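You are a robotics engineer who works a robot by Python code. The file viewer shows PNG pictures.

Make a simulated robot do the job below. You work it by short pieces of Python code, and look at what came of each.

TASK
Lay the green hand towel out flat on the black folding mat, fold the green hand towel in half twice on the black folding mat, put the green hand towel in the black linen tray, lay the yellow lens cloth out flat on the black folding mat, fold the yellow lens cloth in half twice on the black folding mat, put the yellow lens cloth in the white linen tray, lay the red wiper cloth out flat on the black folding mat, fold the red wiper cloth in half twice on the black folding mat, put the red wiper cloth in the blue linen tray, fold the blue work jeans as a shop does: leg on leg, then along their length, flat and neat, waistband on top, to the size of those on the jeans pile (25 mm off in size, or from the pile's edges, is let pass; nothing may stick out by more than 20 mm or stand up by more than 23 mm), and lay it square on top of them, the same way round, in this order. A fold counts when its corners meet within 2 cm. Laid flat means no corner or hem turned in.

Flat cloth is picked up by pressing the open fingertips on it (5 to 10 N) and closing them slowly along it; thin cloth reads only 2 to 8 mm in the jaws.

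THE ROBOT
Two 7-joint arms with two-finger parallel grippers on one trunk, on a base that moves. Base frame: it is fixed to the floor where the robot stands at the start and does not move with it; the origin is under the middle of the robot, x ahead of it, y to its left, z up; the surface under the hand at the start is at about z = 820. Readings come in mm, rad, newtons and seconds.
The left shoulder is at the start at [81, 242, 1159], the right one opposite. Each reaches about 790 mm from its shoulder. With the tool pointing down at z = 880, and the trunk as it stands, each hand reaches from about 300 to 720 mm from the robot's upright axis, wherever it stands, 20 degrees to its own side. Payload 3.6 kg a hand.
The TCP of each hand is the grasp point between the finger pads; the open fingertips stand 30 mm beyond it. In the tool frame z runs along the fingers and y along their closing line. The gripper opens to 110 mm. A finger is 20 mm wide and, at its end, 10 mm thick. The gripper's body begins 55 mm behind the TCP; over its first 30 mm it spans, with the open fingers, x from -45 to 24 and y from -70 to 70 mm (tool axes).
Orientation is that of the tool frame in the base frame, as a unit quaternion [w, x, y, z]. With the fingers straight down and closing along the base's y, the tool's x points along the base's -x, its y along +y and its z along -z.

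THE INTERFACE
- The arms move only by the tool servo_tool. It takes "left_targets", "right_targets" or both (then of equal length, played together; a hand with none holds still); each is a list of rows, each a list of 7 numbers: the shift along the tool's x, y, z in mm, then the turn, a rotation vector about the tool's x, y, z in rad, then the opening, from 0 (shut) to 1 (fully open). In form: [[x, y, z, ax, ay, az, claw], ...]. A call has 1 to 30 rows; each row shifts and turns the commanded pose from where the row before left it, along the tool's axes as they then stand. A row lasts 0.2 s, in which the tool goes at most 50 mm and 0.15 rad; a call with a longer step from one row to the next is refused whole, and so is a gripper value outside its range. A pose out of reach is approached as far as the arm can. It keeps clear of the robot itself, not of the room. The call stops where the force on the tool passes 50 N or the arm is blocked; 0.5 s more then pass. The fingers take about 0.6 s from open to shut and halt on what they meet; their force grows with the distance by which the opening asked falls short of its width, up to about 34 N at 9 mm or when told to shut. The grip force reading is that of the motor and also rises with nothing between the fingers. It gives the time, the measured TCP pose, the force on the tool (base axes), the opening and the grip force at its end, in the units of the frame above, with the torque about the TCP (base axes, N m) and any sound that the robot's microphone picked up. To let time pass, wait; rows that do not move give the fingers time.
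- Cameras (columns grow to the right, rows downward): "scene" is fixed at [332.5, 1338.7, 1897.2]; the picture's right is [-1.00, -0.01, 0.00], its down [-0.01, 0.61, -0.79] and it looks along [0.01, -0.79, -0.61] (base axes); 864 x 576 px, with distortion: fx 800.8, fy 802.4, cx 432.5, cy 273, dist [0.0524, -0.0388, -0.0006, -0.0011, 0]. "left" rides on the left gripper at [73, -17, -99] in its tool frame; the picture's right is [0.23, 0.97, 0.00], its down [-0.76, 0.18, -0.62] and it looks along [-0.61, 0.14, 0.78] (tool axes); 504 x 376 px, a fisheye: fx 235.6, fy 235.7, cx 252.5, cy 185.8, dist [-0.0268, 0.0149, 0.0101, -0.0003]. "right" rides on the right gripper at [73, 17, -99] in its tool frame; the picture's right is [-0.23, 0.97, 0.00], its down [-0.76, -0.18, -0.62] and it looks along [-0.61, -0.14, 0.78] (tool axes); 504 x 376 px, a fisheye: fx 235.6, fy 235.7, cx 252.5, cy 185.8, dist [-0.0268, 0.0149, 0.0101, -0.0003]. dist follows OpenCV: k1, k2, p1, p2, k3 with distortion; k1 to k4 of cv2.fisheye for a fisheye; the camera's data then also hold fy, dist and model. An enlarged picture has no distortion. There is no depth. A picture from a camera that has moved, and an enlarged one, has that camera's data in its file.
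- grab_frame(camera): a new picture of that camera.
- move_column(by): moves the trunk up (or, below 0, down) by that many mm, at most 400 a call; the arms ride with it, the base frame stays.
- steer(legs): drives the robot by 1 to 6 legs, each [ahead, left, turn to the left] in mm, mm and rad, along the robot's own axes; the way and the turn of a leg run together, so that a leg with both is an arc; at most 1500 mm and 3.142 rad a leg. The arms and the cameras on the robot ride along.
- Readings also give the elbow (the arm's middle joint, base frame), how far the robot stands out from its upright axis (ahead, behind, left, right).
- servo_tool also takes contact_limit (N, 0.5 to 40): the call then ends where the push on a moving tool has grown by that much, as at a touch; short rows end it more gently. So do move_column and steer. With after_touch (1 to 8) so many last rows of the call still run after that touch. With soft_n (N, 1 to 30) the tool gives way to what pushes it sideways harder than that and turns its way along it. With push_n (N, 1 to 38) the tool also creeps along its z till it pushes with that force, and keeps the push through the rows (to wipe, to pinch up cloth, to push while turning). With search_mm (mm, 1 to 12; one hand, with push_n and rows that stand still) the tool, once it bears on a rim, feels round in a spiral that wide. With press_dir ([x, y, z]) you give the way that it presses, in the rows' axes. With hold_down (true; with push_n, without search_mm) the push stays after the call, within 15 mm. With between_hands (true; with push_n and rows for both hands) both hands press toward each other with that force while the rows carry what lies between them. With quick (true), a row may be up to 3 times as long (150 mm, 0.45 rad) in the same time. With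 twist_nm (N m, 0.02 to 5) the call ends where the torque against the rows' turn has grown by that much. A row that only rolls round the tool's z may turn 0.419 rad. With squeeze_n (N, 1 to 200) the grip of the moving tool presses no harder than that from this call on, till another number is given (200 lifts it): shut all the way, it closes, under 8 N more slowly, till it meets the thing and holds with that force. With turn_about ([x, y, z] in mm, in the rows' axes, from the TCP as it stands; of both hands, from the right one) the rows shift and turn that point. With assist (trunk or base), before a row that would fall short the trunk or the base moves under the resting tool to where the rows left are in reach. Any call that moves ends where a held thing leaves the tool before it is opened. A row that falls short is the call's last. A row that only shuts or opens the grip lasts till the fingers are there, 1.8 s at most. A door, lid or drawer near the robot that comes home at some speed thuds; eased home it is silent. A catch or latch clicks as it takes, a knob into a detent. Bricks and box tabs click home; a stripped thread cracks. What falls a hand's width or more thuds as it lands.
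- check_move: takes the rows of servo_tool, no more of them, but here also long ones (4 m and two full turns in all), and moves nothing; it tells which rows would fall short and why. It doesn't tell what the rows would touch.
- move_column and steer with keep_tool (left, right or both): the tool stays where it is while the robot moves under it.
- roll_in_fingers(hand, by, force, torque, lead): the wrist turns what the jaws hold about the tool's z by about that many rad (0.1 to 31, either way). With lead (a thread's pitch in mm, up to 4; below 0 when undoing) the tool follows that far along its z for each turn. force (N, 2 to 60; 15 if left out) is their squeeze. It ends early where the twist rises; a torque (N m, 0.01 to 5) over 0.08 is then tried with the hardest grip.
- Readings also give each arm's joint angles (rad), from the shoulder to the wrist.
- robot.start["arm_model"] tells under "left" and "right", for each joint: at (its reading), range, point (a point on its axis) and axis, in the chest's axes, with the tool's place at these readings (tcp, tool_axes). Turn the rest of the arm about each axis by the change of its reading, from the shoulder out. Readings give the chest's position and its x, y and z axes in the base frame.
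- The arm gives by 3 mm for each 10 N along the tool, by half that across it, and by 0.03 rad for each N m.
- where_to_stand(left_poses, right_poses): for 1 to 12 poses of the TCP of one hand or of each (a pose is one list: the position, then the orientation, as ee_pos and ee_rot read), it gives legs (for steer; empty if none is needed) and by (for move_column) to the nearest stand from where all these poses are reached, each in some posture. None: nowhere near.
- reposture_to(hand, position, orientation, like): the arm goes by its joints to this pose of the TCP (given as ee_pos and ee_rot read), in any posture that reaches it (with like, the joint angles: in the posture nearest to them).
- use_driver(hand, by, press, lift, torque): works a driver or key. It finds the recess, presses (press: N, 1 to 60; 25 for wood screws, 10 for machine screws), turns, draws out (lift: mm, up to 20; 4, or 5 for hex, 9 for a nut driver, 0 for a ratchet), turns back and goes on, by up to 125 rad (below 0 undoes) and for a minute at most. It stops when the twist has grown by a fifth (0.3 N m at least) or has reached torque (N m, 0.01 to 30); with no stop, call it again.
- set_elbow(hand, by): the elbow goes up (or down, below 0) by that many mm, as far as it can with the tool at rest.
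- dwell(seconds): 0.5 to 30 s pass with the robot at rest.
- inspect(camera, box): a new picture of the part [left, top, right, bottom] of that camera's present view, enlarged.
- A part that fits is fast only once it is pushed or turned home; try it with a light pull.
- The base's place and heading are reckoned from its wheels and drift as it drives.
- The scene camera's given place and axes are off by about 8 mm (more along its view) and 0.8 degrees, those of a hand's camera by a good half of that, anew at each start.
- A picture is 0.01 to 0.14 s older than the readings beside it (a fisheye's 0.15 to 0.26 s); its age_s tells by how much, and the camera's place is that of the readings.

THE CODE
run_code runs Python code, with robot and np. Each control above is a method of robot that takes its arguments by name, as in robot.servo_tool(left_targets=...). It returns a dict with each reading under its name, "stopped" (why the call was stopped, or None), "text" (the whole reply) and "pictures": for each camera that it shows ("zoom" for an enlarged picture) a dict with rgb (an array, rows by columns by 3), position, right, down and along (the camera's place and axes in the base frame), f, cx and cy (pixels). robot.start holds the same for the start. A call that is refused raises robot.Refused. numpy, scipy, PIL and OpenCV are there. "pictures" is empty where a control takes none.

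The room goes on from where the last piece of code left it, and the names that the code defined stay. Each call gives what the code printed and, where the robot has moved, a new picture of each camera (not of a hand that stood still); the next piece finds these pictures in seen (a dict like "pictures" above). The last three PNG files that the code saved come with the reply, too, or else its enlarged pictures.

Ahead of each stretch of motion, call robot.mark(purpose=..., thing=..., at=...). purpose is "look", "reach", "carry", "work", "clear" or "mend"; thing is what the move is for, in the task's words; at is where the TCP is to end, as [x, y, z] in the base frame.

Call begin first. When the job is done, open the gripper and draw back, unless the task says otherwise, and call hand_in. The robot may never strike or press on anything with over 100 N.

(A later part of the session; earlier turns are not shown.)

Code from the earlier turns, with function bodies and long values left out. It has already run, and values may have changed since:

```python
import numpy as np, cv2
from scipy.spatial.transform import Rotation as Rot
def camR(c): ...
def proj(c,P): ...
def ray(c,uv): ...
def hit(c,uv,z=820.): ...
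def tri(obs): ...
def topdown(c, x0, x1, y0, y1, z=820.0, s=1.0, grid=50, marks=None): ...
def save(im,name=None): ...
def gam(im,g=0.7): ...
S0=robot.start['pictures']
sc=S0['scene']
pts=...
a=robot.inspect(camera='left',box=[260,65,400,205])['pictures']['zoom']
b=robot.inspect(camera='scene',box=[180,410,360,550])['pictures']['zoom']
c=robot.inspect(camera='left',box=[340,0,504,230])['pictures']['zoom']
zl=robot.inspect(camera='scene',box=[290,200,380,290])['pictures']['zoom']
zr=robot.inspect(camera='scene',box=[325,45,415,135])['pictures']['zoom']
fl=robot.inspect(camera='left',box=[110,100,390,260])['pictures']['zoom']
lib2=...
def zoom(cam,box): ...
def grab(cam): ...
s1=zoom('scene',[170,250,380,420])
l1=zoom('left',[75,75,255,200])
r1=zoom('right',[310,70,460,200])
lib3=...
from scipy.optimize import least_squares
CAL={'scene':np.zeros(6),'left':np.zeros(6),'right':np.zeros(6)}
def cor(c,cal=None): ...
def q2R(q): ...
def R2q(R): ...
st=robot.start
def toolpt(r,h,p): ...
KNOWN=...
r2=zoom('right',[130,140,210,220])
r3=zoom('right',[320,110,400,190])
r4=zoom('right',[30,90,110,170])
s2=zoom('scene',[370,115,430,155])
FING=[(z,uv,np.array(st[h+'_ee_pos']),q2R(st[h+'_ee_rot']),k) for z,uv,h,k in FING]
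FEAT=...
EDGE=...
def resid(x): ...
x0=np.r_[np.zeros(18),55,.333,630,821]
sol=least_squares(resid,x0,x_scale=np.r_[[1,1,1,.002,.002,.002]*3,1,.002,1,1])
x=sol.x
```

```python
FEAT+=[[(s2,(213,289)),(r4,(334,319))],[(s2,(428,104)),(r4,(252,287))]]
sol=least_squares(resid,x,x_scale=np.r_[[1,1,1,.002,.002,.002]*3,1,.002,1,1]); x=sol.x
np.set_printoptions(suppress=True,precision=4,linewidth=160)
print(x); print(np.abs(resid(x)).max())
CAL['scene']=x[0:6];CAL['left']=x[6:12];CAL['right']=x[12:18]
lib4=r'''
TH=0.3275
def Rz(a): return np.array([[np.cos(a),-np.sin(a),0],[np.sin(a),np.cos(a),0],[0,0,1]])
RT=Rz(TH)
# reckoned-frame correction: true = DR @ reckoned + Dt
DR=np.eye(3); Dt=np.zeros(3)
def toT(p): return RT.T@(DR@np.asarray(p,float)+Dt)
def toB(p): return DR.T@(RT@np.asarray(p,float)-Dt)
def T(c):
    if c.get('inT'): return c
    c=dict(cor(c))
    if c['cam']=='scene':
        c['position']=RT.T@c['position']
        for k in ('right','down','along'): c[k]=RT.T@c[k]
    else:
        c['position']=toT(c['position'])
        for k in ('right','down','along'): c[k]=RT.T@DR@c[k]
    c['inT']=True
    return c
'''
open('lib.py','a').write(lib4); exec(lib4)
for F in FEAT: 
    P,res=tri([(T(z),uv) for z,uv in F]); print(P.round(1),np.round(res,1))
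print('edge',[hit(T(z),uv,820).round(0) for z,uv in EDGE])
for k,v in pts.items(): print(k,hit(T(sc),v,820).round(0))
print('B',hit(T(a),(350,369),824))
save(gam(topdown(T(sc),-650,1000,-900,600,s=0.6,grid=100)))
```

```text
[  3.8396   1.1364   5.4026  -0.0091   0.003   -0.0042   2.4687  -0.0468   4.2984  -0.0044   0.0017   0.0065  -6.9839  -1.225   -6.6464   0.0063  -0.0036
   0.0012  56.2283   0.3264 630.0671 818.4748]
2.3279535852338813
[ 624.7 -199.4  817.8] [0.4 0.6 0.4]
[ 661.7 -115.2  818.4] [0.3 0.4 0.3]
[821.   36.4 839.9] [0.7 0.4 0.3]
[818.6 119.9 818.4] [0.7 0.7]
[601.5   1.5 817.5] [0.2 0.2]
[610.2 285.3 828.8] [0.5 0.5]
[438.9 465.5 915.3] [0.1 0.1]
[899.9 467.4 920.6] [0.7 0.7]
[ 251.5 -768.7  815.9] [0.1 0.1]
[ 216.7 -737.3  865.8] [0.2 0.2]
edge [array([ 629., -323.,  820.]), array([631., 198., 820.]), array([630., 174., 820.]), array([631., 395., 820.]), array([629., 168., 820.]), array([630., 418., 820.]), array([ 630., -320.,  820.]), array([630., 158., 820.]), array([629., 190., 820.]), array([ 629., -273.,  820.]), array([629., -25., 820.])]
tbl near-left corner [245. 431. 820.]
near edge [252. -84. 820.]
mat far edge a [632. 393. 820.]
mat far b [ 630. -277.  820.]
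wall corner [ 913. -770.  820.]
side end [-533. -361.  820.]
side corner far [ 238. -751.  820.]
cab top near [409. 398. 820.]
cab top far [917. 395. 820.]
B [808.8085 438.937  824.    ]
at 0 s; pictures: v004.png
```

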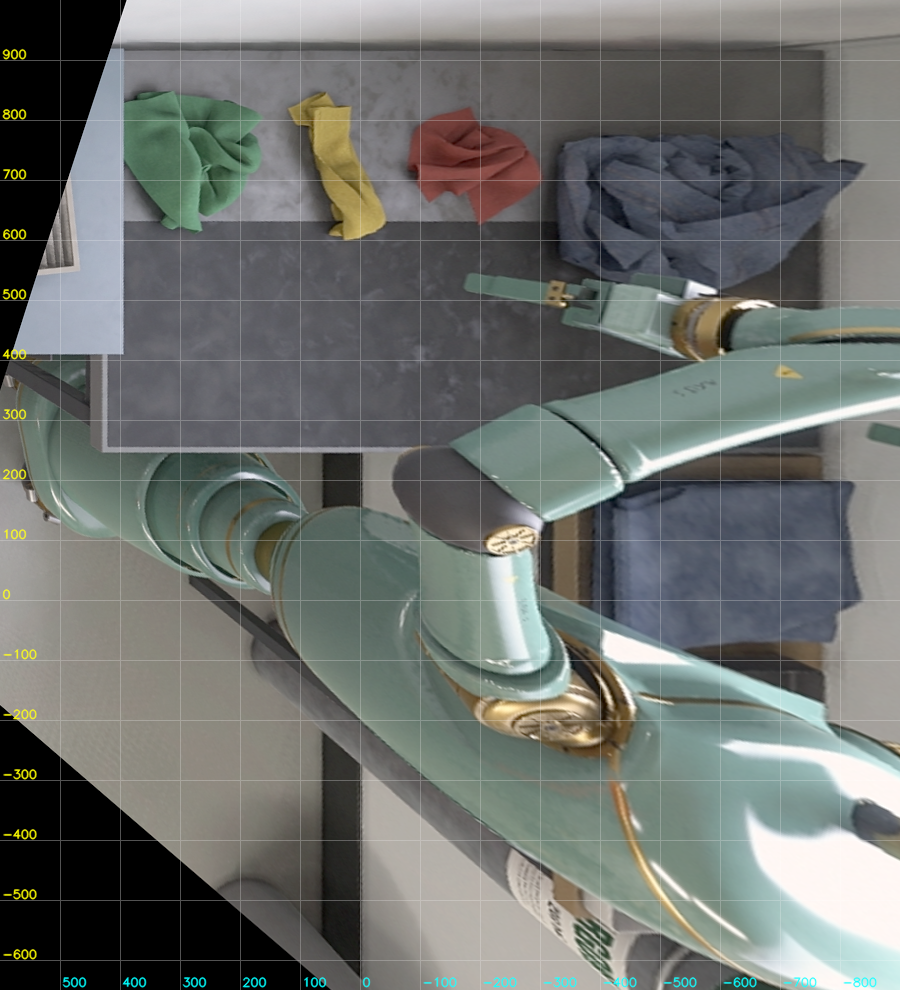

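```python
lib5=r'''
R0=np.array([[-1.,0,0],[0,1,0],[0,0,-1]])
def ori(yaw=0.,pitch=0.,roll=0.):
    # degrees; yaw about vertical; pitch>0: fingertips lean ahead (away from camera side); roll>0: fingertips lean to the left
    y,p,r=np.radians([yaw,pitch,roll])
    return Rz(y)@Rot.from_rotvec([0,-p,0]).as_matrix()@Rot.from_rotvec([r,0,0]).as_matrix()@R0
def poseB(p,R): return list(toB(p))+R2q(DR.T@RT@R)
ST={}
def upd(r):
    for k,v in r.items():
        if k not in('pictures',): ST[k]=v
    return r
def cur(h): return toT(ST[h+'_ee_pos']), RT.T@DR@q2R(ST[h+'_ee_rot'])
def tip(h):
    p,R=cur(h); return p+30*R[:,2]
def basepose():
    x,y,t=ST['robot x, y, heading']; p=toT([x,y,0]); return np.array([p[0],p[1],t-TH+np.arctan2(DR[1,0],DR[0,0])])
def rep(r=None):
    if r is not None and r.get('stopped'): print('STOPPED:',r['stopped'])
    for h in ('left','right'):
        p,R=cur(h)
        print(h[0].upper(),'tip',tip(h).round(1),'z-ax',R[:,2].round(2),'yaw %.0f'%np.degrees(np.arctan2(-R[0,1],R[1,1])),'w',ST[h+'_width'],'F',np.round(RT.T@np.array(ST[h+'_contact_force']),1),'grip',ST[h+'_finger_force'],'elb',toT(ST[h+'_elbow']).round(0))
    print('t',ST['time_s'],'base',basepose().round(3))
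'''
open('lib.py','a').write(lib5); exec(lib5)
upd(robot.start); rep()
for px,z in (((647,520),50),((537,570),50),((664,470),230),((560,548),200),((531,566),200)): print(px,hit(sc,px,z).round(0),hit(T(sc),px,z).round(0))
print(robot.where_to_stand(right_poses=[poseB([615,290,850],ori(20))])['text'])
print(robot.where_to_stand(right_poses=[poseB([615,290,850],ori(30,20))])['text'])
print(robot.where_to_stand(left_poses=[poseB([800,420,850],ori(0))])['text'])
print(robot.where_to_stand(left_poses=[poseB([800,50,850],ori(0))])['text'])
print(robot.where_to_stand(right_poses=[poseB([700,-600,900],ori(0))])['text'])
```

```text
L tip [ 571.7  156.1 1136.3] z-ax [ 0.  0. -1.] yaw -19 w 110.1 F [-0.5 -0.9  0.3] grip 0.1 elb [ 405.  368. 1258.]
R tip [ 403.7 -282.7 1154. ] z-ax [-0.  0. -1.] yaw -19 w 110.0 F [-0.3  0.5  0.4] grip 0.0 elb [ 177. -454. 1324.]
t 0.0 base [ 0.913 -0.733 -0.326]
(647, 520) [-224.   22.   50.] [-207.  117.   50.]
(537, 570) [ 84. 175.  50.] [132. 163.  50.]
(664, 470) [-243.   -0.  230.] [-231.  101.  230.]
(560, 548) [ 44. 211. 200.] [106. 208. 200.]
(531, 566) [117. 260. 200.] [191. 230. 200.]
legs: [[0.0, 75.0, 0.0], [0.0, 0.0, 1.047]]
by: -100.0
legs: [[0.0, 0.0, 1.047]]
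by: -100.0
legs: [[75.0, 150.0, 0.0], [0.0, 0.0, -0.524]]
by: 0.0
legs: [[150.0, 0.0, 0.0], [0.0, 0.0, -0.262]]
by: 0.0
legs: [[150.0, -75.0, 0.0], [0.0, 0.0, 0.524]]
by: 0.0
at 0 s; pictures: scene
```

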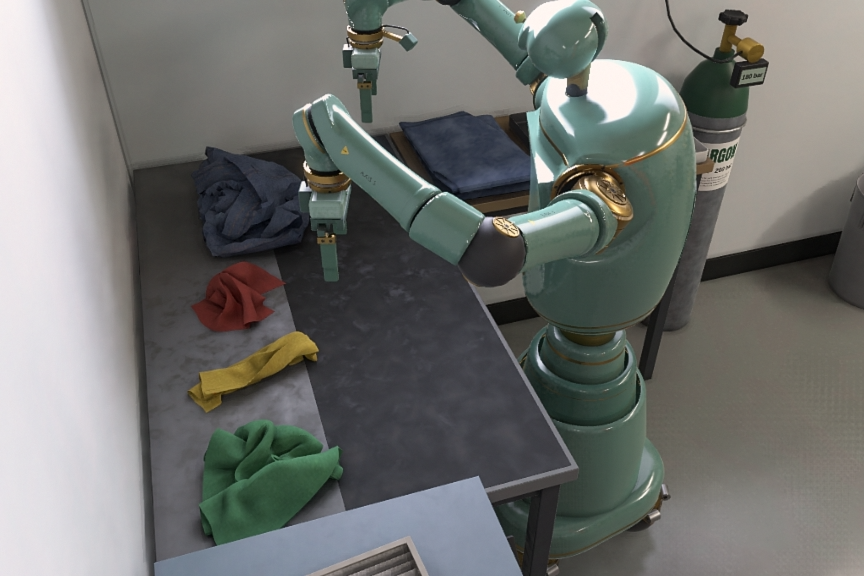

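```python
lib6=r'''
from scipy.spatial.transform import Slerp
from scipy.ndimage import gaussian_filter1d
OPEN={'left':110.,'right':110.}
HS=('left','right')
def K(p=None,R=None,w=None): return (None if p is None else np.array(p,float),R,w)
def make_rows(L=None,R=None,step=42.,astep=0.125,smooth=0.6,ease=True,hold=0,steps=None):
    # keys: fingertip position (table frame), orientation, opening in mm
    keys={h:k for h,k in (('left',L),('right',R)) if k is not None}
    for h in keys:
        if isinstance(keys[h],tuple): keys[h]=[keys[h]]
    n=max(len(k) for k in keys.values())
    full={}
    for h,ks in keys.items():
        p,Rm=cur(h); seq=[(tip(h),Rm,OPEN[h])]
        for i in range(n):
            k=ks[i] if i<len(ks) else (None,None,None)
            seq.append(tuple(seq[-1][j] if k[j] is None else k[j] for j in range(3)))
        full[h]=seq
    cost=[]
    for i in range(n):
        c=1e-3; s=step if steps is None else steps[i]
        for h,seq in full.items():
            a,b=seq[i],seq[i+1]
            ang=Rot.from_matrix(a[1].T@b[1]).magnitude()
            c=max(c,np.linalg.norm((b[0]-30*b[1][:,2])-(a[0]-30*a[1][:,2]))/s,np.linalg.norm(b[0]-a[0])/s,ang/astep,abs(b[2]-a[2])/45.)
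        cost.append(c)
    cum=np.r_[0,np.cumsum(cost)]; tot=cum[-1]
    M=max(int(tot*20),20); sd=np.linspace(0,tot,M+1)
    if ease and tot>1.5:
        N=int(np.ceil(tot+0.9)); v=np.ones(N); v[0]=.55; v[-1]=.5
    else:
        N=max(int(np.ceil(tot)),1); v=np.ones(N)
    ss=np.cumsum(v)/v.sum()*tot
    out={}; paths={}
    for h,seq in full.items():
        P=np.array([s[0] for s in seq]); W=np.array([s[2] for s in seq])
        Pd=np.stack([np.interp(sd,cum,P[:,j]) for j in range(3)],1)
        if smooth and n>1:
            sg=smooth*M/tot; pad=min(int(4*sg)+1,M)
            ext=np.vstack([2*Pd[0]-Pd[pad:0:-1],Pd,2*Pd[-1]-Pd[-2:-pad-2:-1]])
            Pd=gaussian_filter1d(ext,sg,axis=0,mode='nearest')[pad:pad+M+1]
            Pd[-1]=P[-1]
        sl=Slerp(cum,Rot.from_matrix(np.array([s[1] for s in seq])))
        p0,R0_=cur(h); rows=[]; path=[]
        for s in ss:
            s=min(s,tot); Rm=sl(s).as_matrix()
            t=np.array([np.interp(s,sd,Pd[:,j]) for j in range(3)]); p=t-30*Rm[:,2]
            w=float(np.interp(s,cum,W))
            rows.append([*map(float,R0_.T@(p-p0)),*map(float,Rot.from_matrix(R0_.T@Rm).as_rotvec()),min(max(w/110.,0),1)])
            p0,R0_=p,Rm; path.append(t)
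        rows+=[[0,0,0,0,0,0,rows[-1][6]]]*hold
        out[h+'_targets']=rows; paths[h]=np.array(path)
    return out,paths
LOG=[]
def run(rows,quiet=False,**kw):
    n=len(next(iter(rows.values()))); r=None
    nch=int(np.ceil(n/30)); sz=int(np.ceil(n/nch))
    for i in range(0,n,sz):
        part={k:v[i:i+sz] for k,v in rows.items()}
        r=upd(robot.servo_tool(**part,**kw))
        for k,v in part.items(): OPEN[k.split('_')[0]]=v[-1][6]*110
        LOG.append(r['text'])
        if r['stopped']: break
    extra=[l for l in r['text'].split('\n') if not any(l.startswith(s) for s in ('time_s','left_','right_','trunk travel','robot x','stands out','chest ','at '))]
    if extra: print('NOTE:',' | '.join(extra))
    if not quiet: rep(r)
    return r
def go(L=None,R=None,step=42.,astep=0.125,smooth=0.6,ease=True,hold=0,steps=None,quiet=False,**kw):
    rows,_=make_rows(L,R,step,astep,smooth,ease,hold,steps)
    return run(rows,quiet,**kw)
def chk(L=None,R=None,**kw):
    rows,_=make_rows(L,R,**kw)
    n=len(next(iter(rows.values())))
    if n>30:
        rows,_=make_rows(L,R,**{**kw,'step':kw.get('step',42.)*n/25,'astep':kw.get('astep',.125)*n/25,'steps':None})
    t=robot.check_move(**rows)['text']; print(n,'rows;',t); return t
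def mark(purpose,thing,p):
    robot.mark(purpose=purpose,thing=thing,at=[float(x) for x in toB(np.array(p,float)+[0,0,30])])
def drive(u,v,hd,**kw):
    # one leg (an arc) that ends at table pose u, v, heading (deg)
    b=basepose(); dt=np.radians(hd)-b[2]
    d=Rz(b[2]).T@np.array([u-b[0],v-b[1],0])
    if abs(dt)>1e-3:
        A=np.array([[np.sin(dt),-(1-np.cos(dt))],[1-np.cos(dt),np.sin(dt)]])/dt
        d[:2]=np.linalg.solve(A,d[:2])
    r=upd(robot.steer(legs=[[float(d[0]),float(d[1]),float(dt)]],**kw)); LOG.append(r['text']); rep(r); return r
'''
open('lib.py','a').write(lib6); exec(lib6)
mark('reach','green hand towel',[615,290,830])
r=drive(30,150,12)
print(r['text'])
```

```text
L tip [ 432.4  583.8 1136.2] z-ax [-0.  0. -1.] yaw 13 w 110.1 F [0.5 0.5 1. ] grip 0.1 elb [ 178.  677. 1257.]
R tip [ 521.9  126.7 1153.3] z-ax [-0. -0. -1.] yaw 13 w 110.0 F [-0.7  0.  -0.2] grip 0.0 elb [ 419. -139. 1325.]
t 2.0 base [ 29.531 153.14    0.228]
time_s: 2.0
left_ee_pos: [221.7, 691.9, 1166.2]
left_ee_rot: [-0.001, -0.274, 0.962, 0.0]
left_contact_force: [0.3, 0.6, 1.0]
left_torque: [0.01, 0.06, -0.01]
left_width: 110.1
left_finger_force: 0.1
left_joint angles: [2.253, 0.949, -1.655, 1.587, 2.817, -2.431, 1.611]
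left_elbow: [-49.0, 698.2, 1256.6]
right_ee_pos: [453.5, 287.9, 1183.3]
right_ee_rot: [-0.001, -0.275, 0.962, -0.001]
right_contact_force: [-0.7, -0.2, -0.2]
right_torque: [-0.01, 0.02, 0.0]
right_width: 110.0
right_finger_force: 0.0
right_joint angles: [2.386, 0.52, -1.77, 1.602, -1.723, 2.087, -2.793]
right_elbow: [441.3, 3.5, 1325.0]
trunk travel left (down, up): [-275.0, 488.0]
robot x, y, heading: [-21.3, 154.5, 0.555]
stands out: [541.0, 321.0, 545.0, 443.0]
chest position: [32.1, 185.3, 1162.4]
chest axes: [[0.8374, 0.5191, -0.1712], [-0.5268, 0.85, 0.0007], [0.1459, 0.0896, 0.9852]]
at 2 s; pictures: scene, right, left
```

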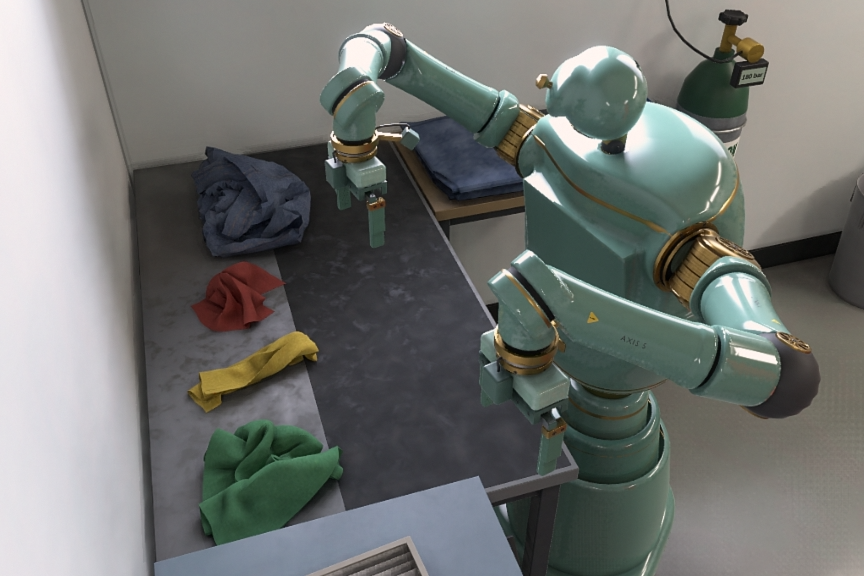

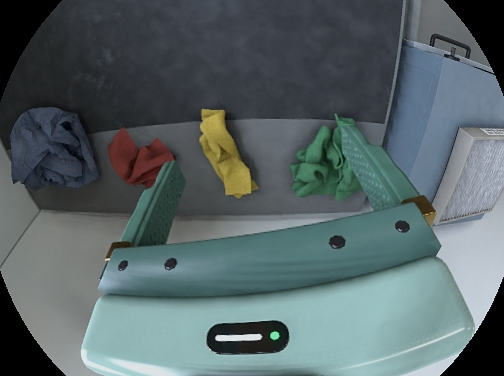

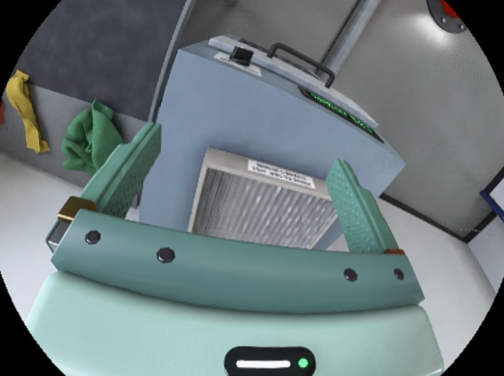

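```python
def over(z,P,col=(255,0,255),size=12,im=None):
    im=np.ascontiguousarray(z['rgb']).copy() if im is None else im
    for p in np.atleast_2d(P):
        uv=proj(T(z),p)
        if np.all(np.abs(uv)<5000): cv2.drawMarker(im,(int(round(uv[0])),int(round(uv[1]))),col,cv2.MARKER_CROSS,size,1)
    return im
def tp(h,p):
    q,R=cur(h); return q+R@np.array(p,float)
FP=np.array([tri([(T(z),uv) for z,uv in F])[0] for F in FEAT])
q1=zoom('right',[95,85,275,215]); q2=zoom('scene',[315,165,405,255]); q3=zoom('scene',[490,390,590,490])
save(over(q1,FP)); 
fp=lambda h:[tp(h,[x,y*(ST[h+'_width']/2+d),30]) for x in (-10,10) for y in(-1,1) for d in (1,10)]
save(over(q2,fp('right'))); save(over(q3,fp('left')))
print(proj(T(q1),FP[:5]).round(1))
```

```text
[[111.6 200. ]
 [212.8 237. ]
 [380.4 375.9]
 [454.3 362.2]
 [322.9 174. ]]
at 2 s; pictures: v005.png, v006.png, v007.png
```

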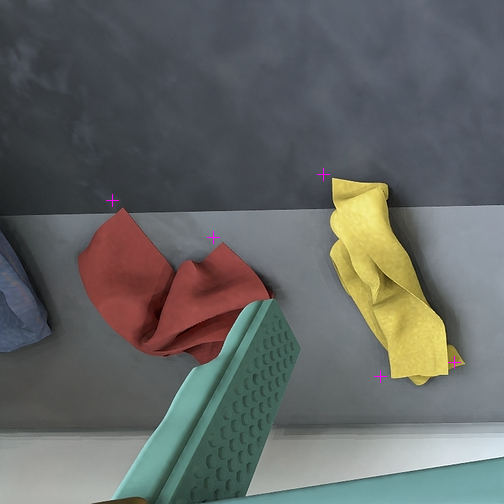

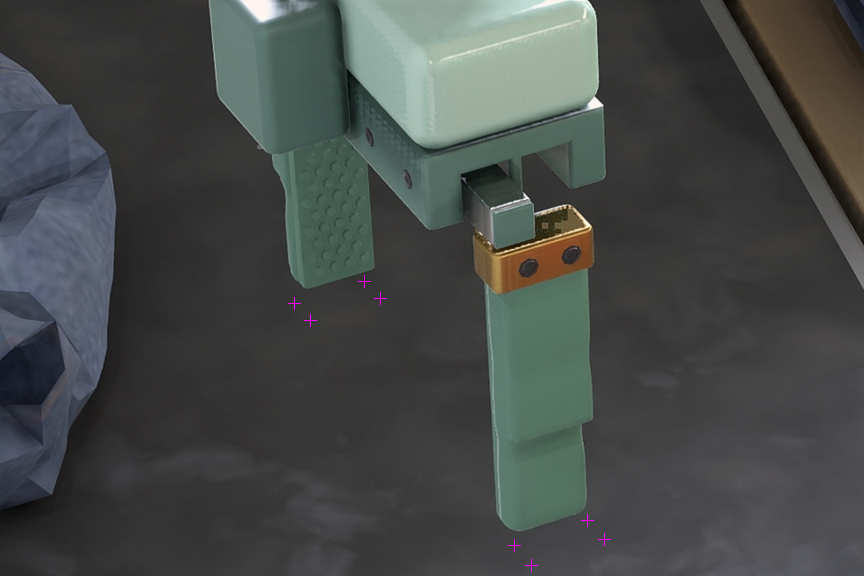

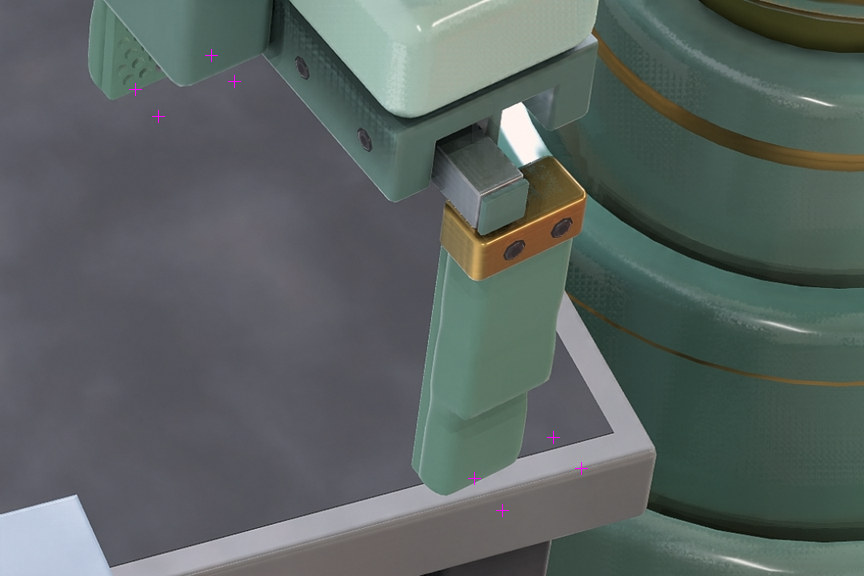

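```python
lib7=r'''
EPOCH=[0]
DRIFT={0:np.zeros(3)}
def setdrift(d):
    global DR,Dt
    DR=Rz(d[2]); Dt=np.array([d[0],d[1],0.])
def Te(c,cal=None,drift=None):
    drift=drift or DRIFT
    c=dict(cor(c,cal)); d=drift[c.get('ep',0)] if c['cam']!='scene' else np.zeros(3)
    Rd=Rz(d[2])
    c['position']=RT.T@(Rd@c['position']+[d[0],d[1],0])
    for k in ('right','down','along'): c[k]=RT.T@Rd@c[k]
    c['inT']=True; return c
def T(c): return c if c.get('inT') else Te(c)
def zoom(cam,box):
    z=robot.inspect(camera=cam,box=[float(x) for x in box])['pictures']['zoom']; z['cam']=cam; z['ep']=EPOCH[0]; z['st']=dict(ST); return z
def grab(cam):
    z=robot.grab_frame(camera=cam)['pictures'][cam]; z['cam']=cam; z['ep']=EPOCH[0]; z['st']=dict(ST); return z
def newepoch():
    e=EPOCH[0]+1; DRIFT[e]=DRIFT[e-1].copy(); EPOCH[0]=e
def toolpt(r,h,p): return np.array(r[h+'_ee_pos'])+q2R(r[h+'_ee_rot'])@np.array(p,float)
def bundle(free_cal=True,eps=None,verbose=True):
    global ZT,UE
    eps=[e for e in DRIFT if e>0] if eps is None else eps
    def unpack(x):
        cal={'scene':x[0:6],'left':x[6:12],'right':x[12:18]} if free_cal else CAL
        dr=dict(DRIFT)
        for i,e in enumerate(eps): dr[e]=x[22+3*i:25+3*i]
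        return cal,dr
    def res(x):
        cal,dr=unpack(x); g,th,u0,zt=x[18:22]; R=[]; cache={}
        def TT(z):
            if id(z) not in cache: cache[id(z)]=Te(z,cal,dr)
            return cache[id(z)]
        for k,(sp,sr) in {'scene':(6,.010),'left':(3.5,.006),'right':(3.5,.006)}.items():
            i={'scene':0,'left':6,'right':12}[k]
            R+=list(x[i:i+3]/sp)+list(x[i+3:i+6]/sr)
        R+=[(g-55)/1.0,(zt-ZT0[0])/ZT0[1]]
        for e in eps: R+=list((dr[e]-dr[e-1])/[100,100,.2])
        for z,uv,P in KNOWN:
            d=dr[z.get('ep',0)]; P=RT.T@(Rz(d[2])@P+[d[0],d[1],0])
            zz=TT(z); R+=list((proj(zz,P)-uv)/z['f']*np.linalg.norm(P-zz['position'])/1.0)
        for z,uv,p,Rt,k in FING:
            zz=cor(z,cal); P=p+Rt@np.array([k[0],k[1]*g,30]); R+=list((proj(zz,P)-uv)/z['f']*130/0.5)
        for F in FEAT:
            P,_=tri([(TT(z),uv) for z,uv in F])
            for z,uv in F:
                zz=TT(z); R+=list((proj(zz,P)-uv)/z['f']*np.linalg.norm(P-zz['position'])/1.2)
        for z,uv in EDGE:
            P=hit(TT(z),uv,zt); R.append((P[0]*np.cos(th)+P[1]*np.sin(th)-u0)/1.0)
        return np.array(R)
    x0=np.r_[CAL['scene'],CAL['left'],CAL['right'],56,0,630,819,np.concatenate([DRIFT[e] for e in eps]) if eps else []]
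    sol=least_squares(res,x0,x_scale=np.r_[[1,1,1,.002,.002,.002]*3,1,.002,1,1,[1,1,.002]*len(eps)])
    cal,dr=unpack(sol.x)
    for k in cal: CAL[k]=np.array(cal[k])
    DRIFT.update(dr); setdrift(DRIFT[EPOCH[0]])
    if verbose: print(CAL,'\n',sol.x[18:22],DRIFT,'\nmax res',np.abs(sol.fun).max().round(2),'rms',np.sqrt(np.mean(sol.fun**2)).round(2))
    return sol
ZT0=[820,3]
'''
open('lib.py','a').write(lib7); exec(lib7)
newepoch()
for z in (q1,q2,q3): z['ep']=1
for i,uv in enumerate([(123,208),(223,242),(391,378),(465,364),(332,178)]): FEAT[i].append((q1,uv))
KNOWN+=[(q2,(548,523),toolpt(ST,'right',[0,64,30])),(q2,(340,279),toolpt(ST,'right',[0,-56,30])),(q3,(482,480),toolpt(ST,'left',[0,64,30])),(q3,(112,99),toolpt(ST,'left',[-10,-56,30]))]
EDGE+=[(q1,(2,215)),(q1,(502,205))]
sol=bundle(); print(sol.fun.round(1)); rep()
q4=zoom('right',[280,95,380,205]); q5=zoom('left',[50,85,135,185])
```

```text
{'scene': array([ 4.8754,  4.5802, 11.7502, -0.0068,  0.0018, -0.0026]), 'left': array([ 2.6714, -0.2034,  4.9601, -0.0049,  0.0005,  0.0062]), 'right': array([-7.6215, -1.2155, -5.455 ,  0.0075,  0.0006,  0.0024])} 
 [ 55.8977  -0.0018 629.8963 819.6562] {0: array([0., 0., 0.]), 1: array([-3.0322,  1.2533, -0.0207])} 
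max res 2.18 rms 0.62
[ 0.8  0.8  2.  -0.7  0.2 -0.3  0.8 -0.1  1.4 -0.8  0.1  1.  -2.2 -0.3 -1.6  1.3  0.1  0.4  0.9 -0.1 -0.   0.  -0.1 -0.6 -1.3 -0.5  0.3  0.6 -1.1 -0.1 -0.1
  0.8  1.3 -0.   2.2  0.1 -1.3  0.5  0.4 -0.4 -0.6 -0.3 -0.   0.2 -0.4  0.7  0.8 -0.8 -0.1 -0.3  1.1  0.1 -0.6 -0.   0.1  0.2 -0.1  0.6  0.6 -0.1  0.1 -0.2
 -0.4  0.   0.2 -0.6 -0.2  0.   0.   0.3  0.2 -0.4 -0.5 -0.1 -0.3 -0.6 -0.2  0.7  0.   0.2  0.1 -0.3  0.9  0.2 -0.7 -0.3 -0.2 -0.1  0.9  0.4 -0.4  0.2 -0.6
 -0.5 -0.1  0.2 -0.4 -0.1  0.  -0.2  0.4  0.4  0.2  0.3  0.1  0.2  0.4 -0.3 -0.  -0.3 -0.4 -0.5  0.9 -0.1 -0.1 -0.5 -0.7  0.5  0.5 -0.1  0.2 -0.  -0.5  0.5]
L tip [ 441.9  576.9 1136.2] z-ax [-0.  0. -1.] yaw 12 w 110.1 F [0.5 0.5 1. ] grip 0.1 elb [ 190.  675. 1257.]
R tip [ 522.   118.  1153.3] z-ax [-0. -0. -1.] yaw 12 w 110.0 F [-0.7  0.  -0.2] grip 0.0 elb [ 414. -145. 1325.]
t 2.0 base [ 30.224 154.659   0.207]
at 2 s; pictures: 032_zoom.png, 033_zoom.png
```

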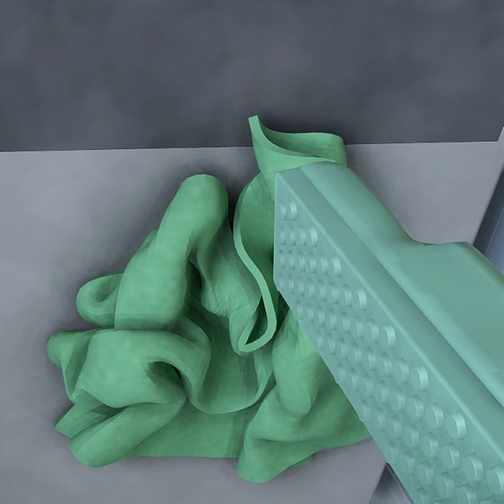

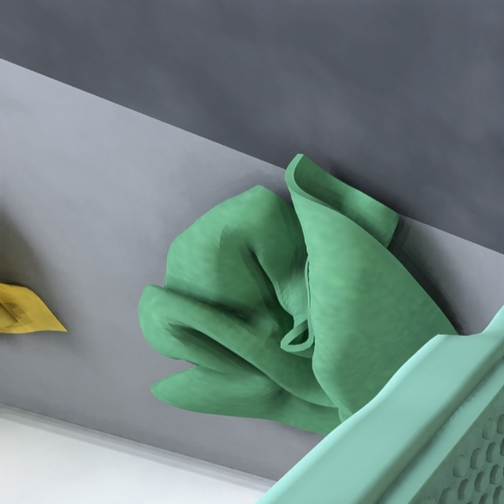

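```python
print('A',tri([(T(a),(184,130)),(T(b),(732,171)),(T(q4),(253,117)),(T(q5),(301,155))]))
print('ridge',tri([(T(b),(708,150)),(T(q5),(288,174))]))
print('low',tri([(T(q4),(343,138)),(T(q5),(398,215))]))
print('other lobe',tri([(T(q4),(205,176)),(T(q5),(261,186))]))
chk(R=[K([600,270,900],ori(20,8),50),K([620,288,824],ori(20,8),50)])
chk(R=[K([600,270,900],ori(0,8),50),K([620,288,824],ori(0,8),50)])
```

```text
A (array([611.0794, 284.622 , 829.6803]), [0.3544220045891657, 1.397910693707008, 0.884044743197963, 1.3323657243464722])
ridge (array([618.2597, 286.8368, 846.5481]), [1.3179207850154935, 1.3179207850154024])
low (array([627.6688, 335.548 , 824.1916]), [1.722680912479038, 1.7226809124787794])
other lobe (array([640.6951, 264.2596, 832.5962]), [0.44105549322740645, 0.4410554932275793])
11 rows; every row is in reach
11 rows; every row is in reach
at 2 s; pictures: scene
```

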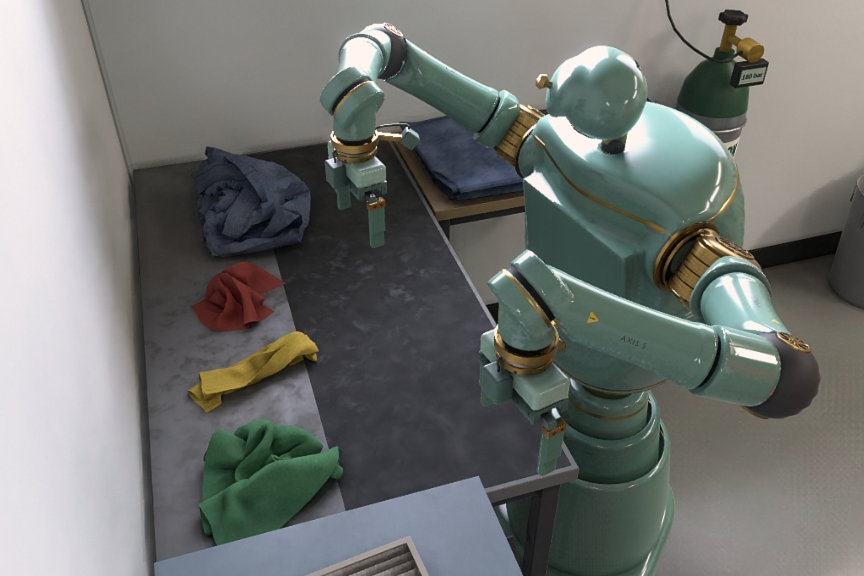

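```python
mark('reach','green hand towel',[620,290,825])
r=go(R=[K([595,268,950],ori(3,6),50),K([612,289,875],ori(3,6),46)])
z1=zoom('right',[170,90,350,250]); save(over(z1,[[611,284.6,829.7],[618,287,846.5],[640.7,264,832.6]]))
```

```text
NOTE: right joints allow a turn about the tool's z of: [5.76, -0.524]
L tip [ 442.2  577.3 1136. ] z-ax [-0.  0. -1.] yaw 12 w 110.1 F [ 0.  -0.5 -1. ] grip 0.0 elb [ 185.  673. 1258.]
R tip [613.1 286.4 875.9] z-ax [ 0.11  0.01 -0.99] yaw 3 w 46.0 F [ 0.1  0.5 -0.1] grip 0.1 elb [ 454.   33. 1155.]
t 4.5 base [ 30.249 154.437   0.205]
at 4 s; pictures: scene, right, v008.png
```

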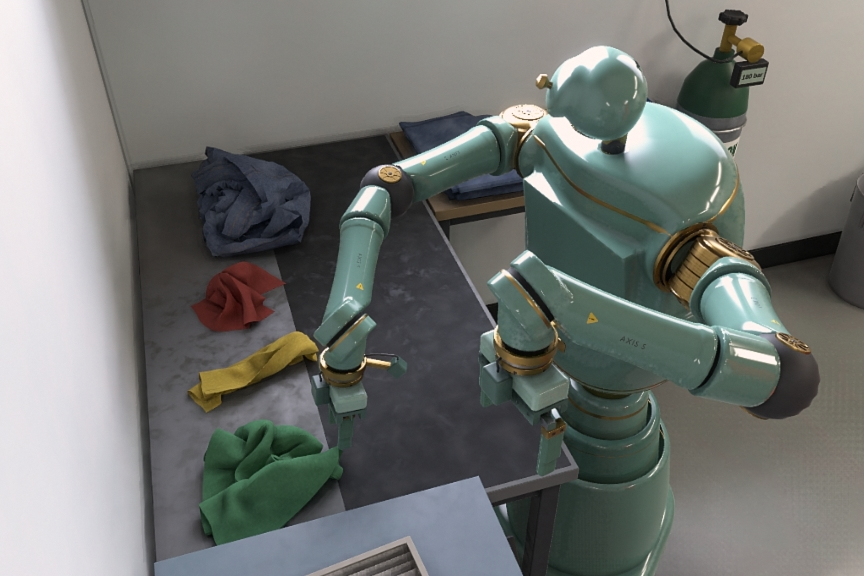

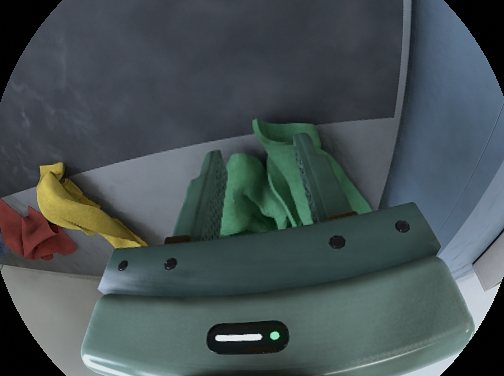

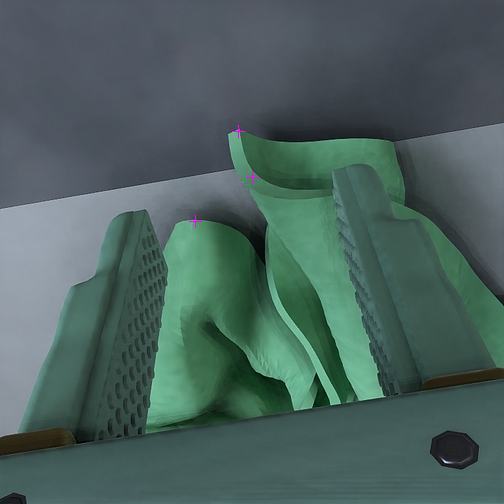

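```python
r=go(R=[K([620,289,826],ori(3,6),36)],step=25,contact_limit=8)
r=go(R=[K(None,None,0)],hold=1)
z1=zoom('right',[170,90,350,250])
```

```text
NOTE: right joints allow a turn about the tool's z of: [5.76, -0.524]
L tip [ 441.8  577.4 1136.1] z-ax [-0.  0. -1.] yaw 12 w 110.1 F [0.4 0.7 0.1] grip 0.1 elb [ 185.  673. 1258.]
R tip [619.2 290.7 827.4] z-ax [ 0.1   0.01 -0.99] yaw 3 w 36.1 F [0.2 0.3 3. ] grip 0.4 elb [ 448.   51. 1122.]
t 6.9 base [ 30.249 154.437   0.205]
NOTE: right joints allow a turn about the tool's z of: [5.76, -0.524]
L tip [ 442.1  577.3 1136. ] z-ax [-0.  0. -1.] yaw 12 w 110.1 F [ 1.5 -0.1  0.1] grip 0.0 elb [ 185.  673. 1258.]
R tip [619.3 290.3 826.9] z-ax [ 0.1  0.  -1. ] yaw 3 w 3.4 F [-0.6 -0.4  1.4] grip 34.1 elb [ 449.   55. 1124.]
t 8.1 base [ 30.249 154.437   0.205]
at 8 s; pictures: scene, right, 042_zoom.png
```

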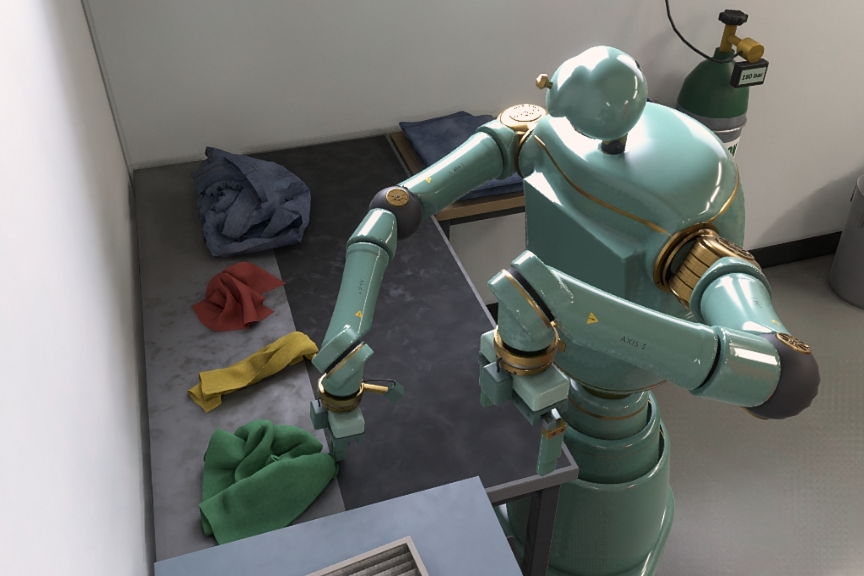

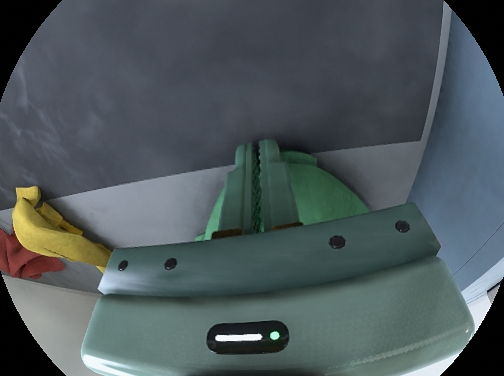

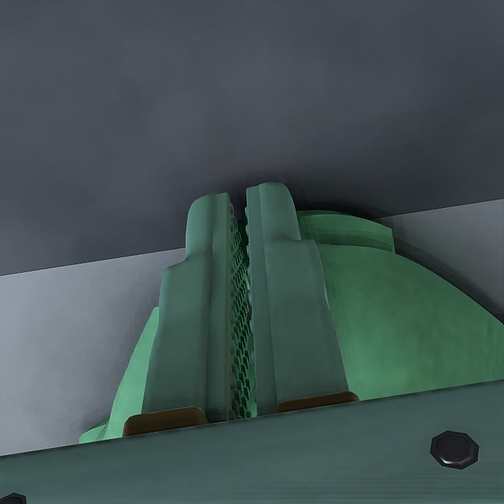

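```python
mark('carry','green hand towel',[385,70,890])
r=go(R=[K([595,280,865],ori(3,4)),K([480,215,890],ori(0,0)),K([385,70,890],ori(0,0))],
     L=[K([450,560,1130],None,100),K([500,470,1085],None,75),K([540,370,1020],ori(0,0),50)],step=36)
z1=zoom('left',[100,40,360,240]); z2=zoom('scene',[230,340,500,520])
```

```text
NOTE: left joints allow a turn about the tool's z of: [5.061, -2.094] | right joints allow a turn about the tool's z of: [5.236, -1.396]
L tip [ 538.3  370.4 1020.8] z-ax [ 0. -0. -1.] yaw -0 w 50.0 F [-0.3  0.1 -1.8] grip 0.1 elb [ 327.  566. 1210.]
R tip [384.2  69.7 888.9] z-ax [ 0.  0. -1.] yaw -0 w 3.2 F [ 0.3  0.6 -0.8] grip 33.6 elb [ 439. -204. 1181.]
t 11.5 base [ 30.249 154.437   0.205]
at 11 s; pictures: scene, right, left, 045_zoom.png, 046_zoom.png
```

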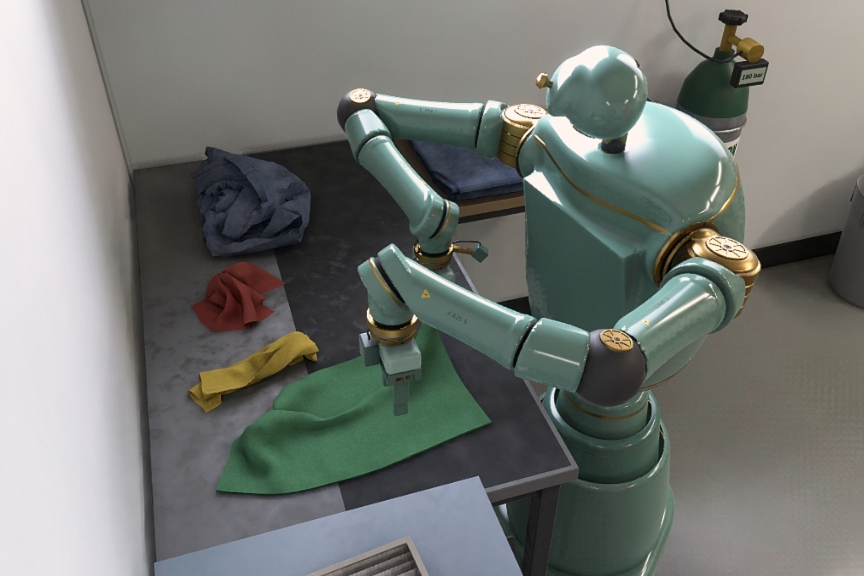

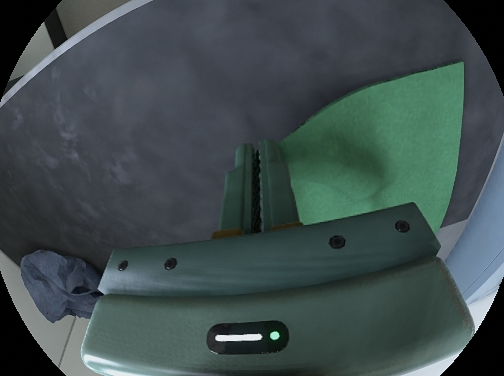

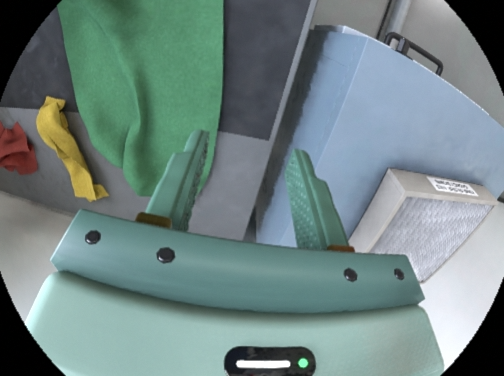

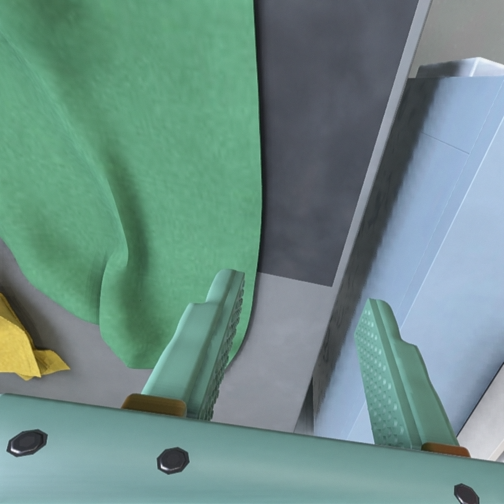

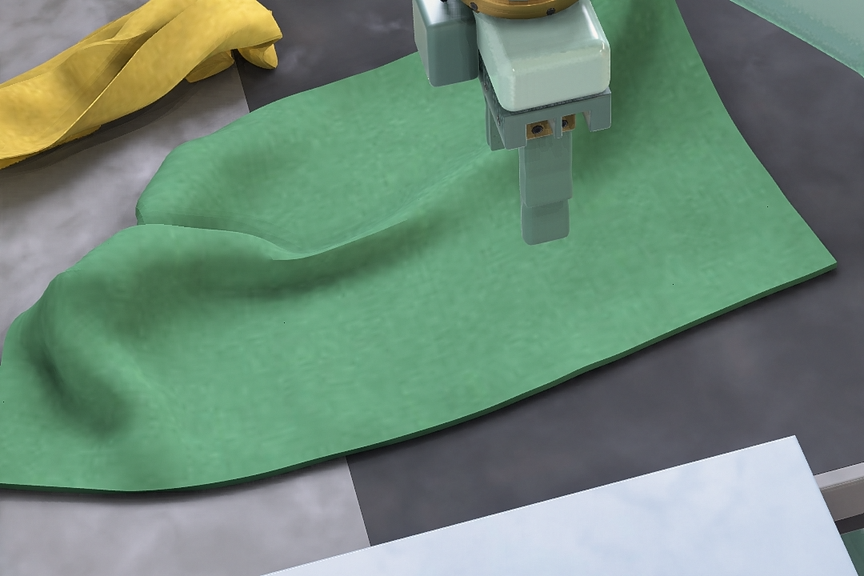

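```python
z2=zoom('scene',[190,290,530,520])
save(gam(topdown(T(z2),250,900,-100,450,z=823,s=1.3)))
z3=zoom('right',[240,30,490,240])
save(gam(topdown(T(z3),250,900,-100,450,z=823,s=1.3)))
for px in ((491,422),(216,490)): print(hit(T(grab('scene')),px,823))
```

```text
[350.3408 295.3645 823.    ]
[818.0779 292.6795 823.    ]
at 11 s; pictures: v009.png, v010.png
```

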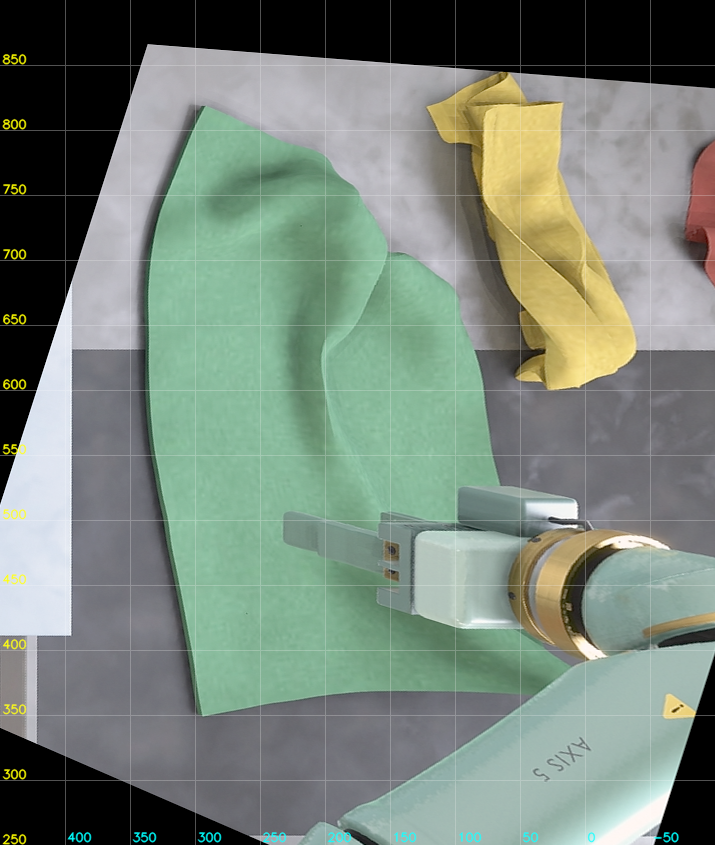

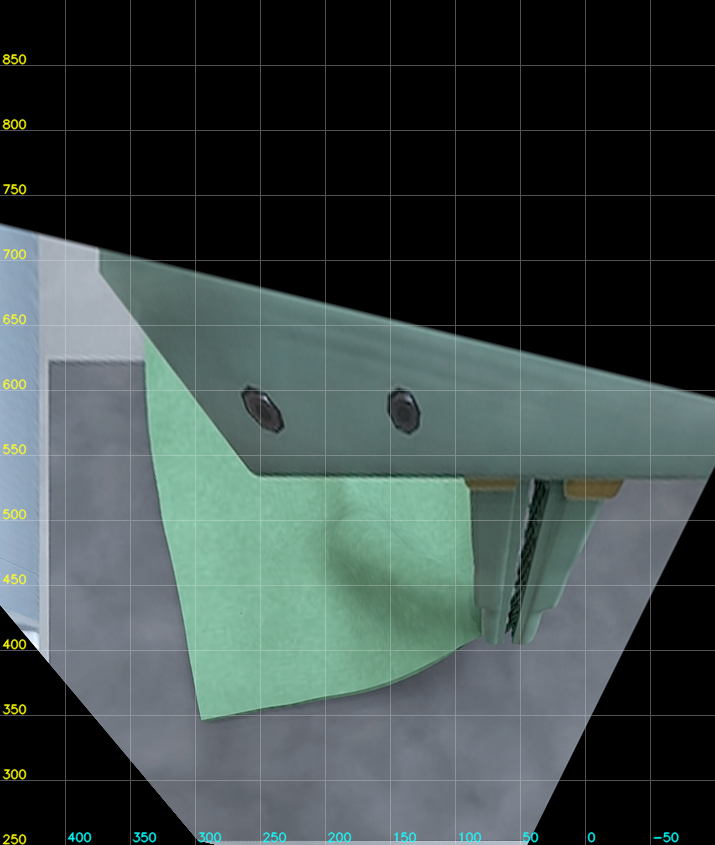

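```python
B=np.array([348.,295.]); e1=np.array([np.cos(np.radians(10)),np.sin(np.radians(10))]); e2=np.array([e1[1],-e1[0]])
pB=B+30*e1+13*e2; print(pB)
chk(R=[K([384,70,850]),K([380,90,880],ori(-10),40),K([pB[0],pB[1]-30,890],ori(-70),40),K([*pB,850],ori(-80),40),K([*pB,824],ori(-80),40),K([400,170,1180],ori(-50),0)])
mark('clear','green hand towel',[384,70,845])
r=go(R=[K([384,68,845])],quiet=True)
r=go(R=[K(None,None,40)],quiet=True)
mark('reach','green hand towel',[*pB,824])
r=go(R=[K([380,85,890],ori(-10),40),K([pB[0],pB[1]-40,895],ori(-70),40),K([*pB,855],ori(-80),40)],
     L=[K([545,380,1030],ori(-10)),K([575,390,1040],ori(-55),42),K([585,385,1040],ori(-65),40)])
z1=zoom('right',[150,40,370,240])
```

```text
[379.8017 287.4069]
23 rows; every row is in reach
NOTE: right joints allow a turn about the tool's z of: [5.236, -1.745]
NOTE: right joints allow a turn about the tool's z of: [5.236, -1.745]
NOTE: left joints allow a turn about the tool's z of: [3.665, -3.142] | right joints allow a turn about the tool's z of: [3.665, -2.793]
L tip [ 586.2  384.1 1041.1] z-ax [-0.    0.01 -1.  ] yaw -65 w 39.9 F [-0.5 -0.3  0.1] grip 0.0 elb [ 349.  530. 1174.]
R tip [380.4 287.3 852.5] z-ax [ 0. -0. -1.] yaw -80 w 40.3 F [0.1 0.2 0.5] grip 0.0 elb [ 459.   10. 1098.]
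t 16.1 base [ 30.249 154.437   0.205]
at 16 s; pictures: scene, right, left, 056_zoom.png
```

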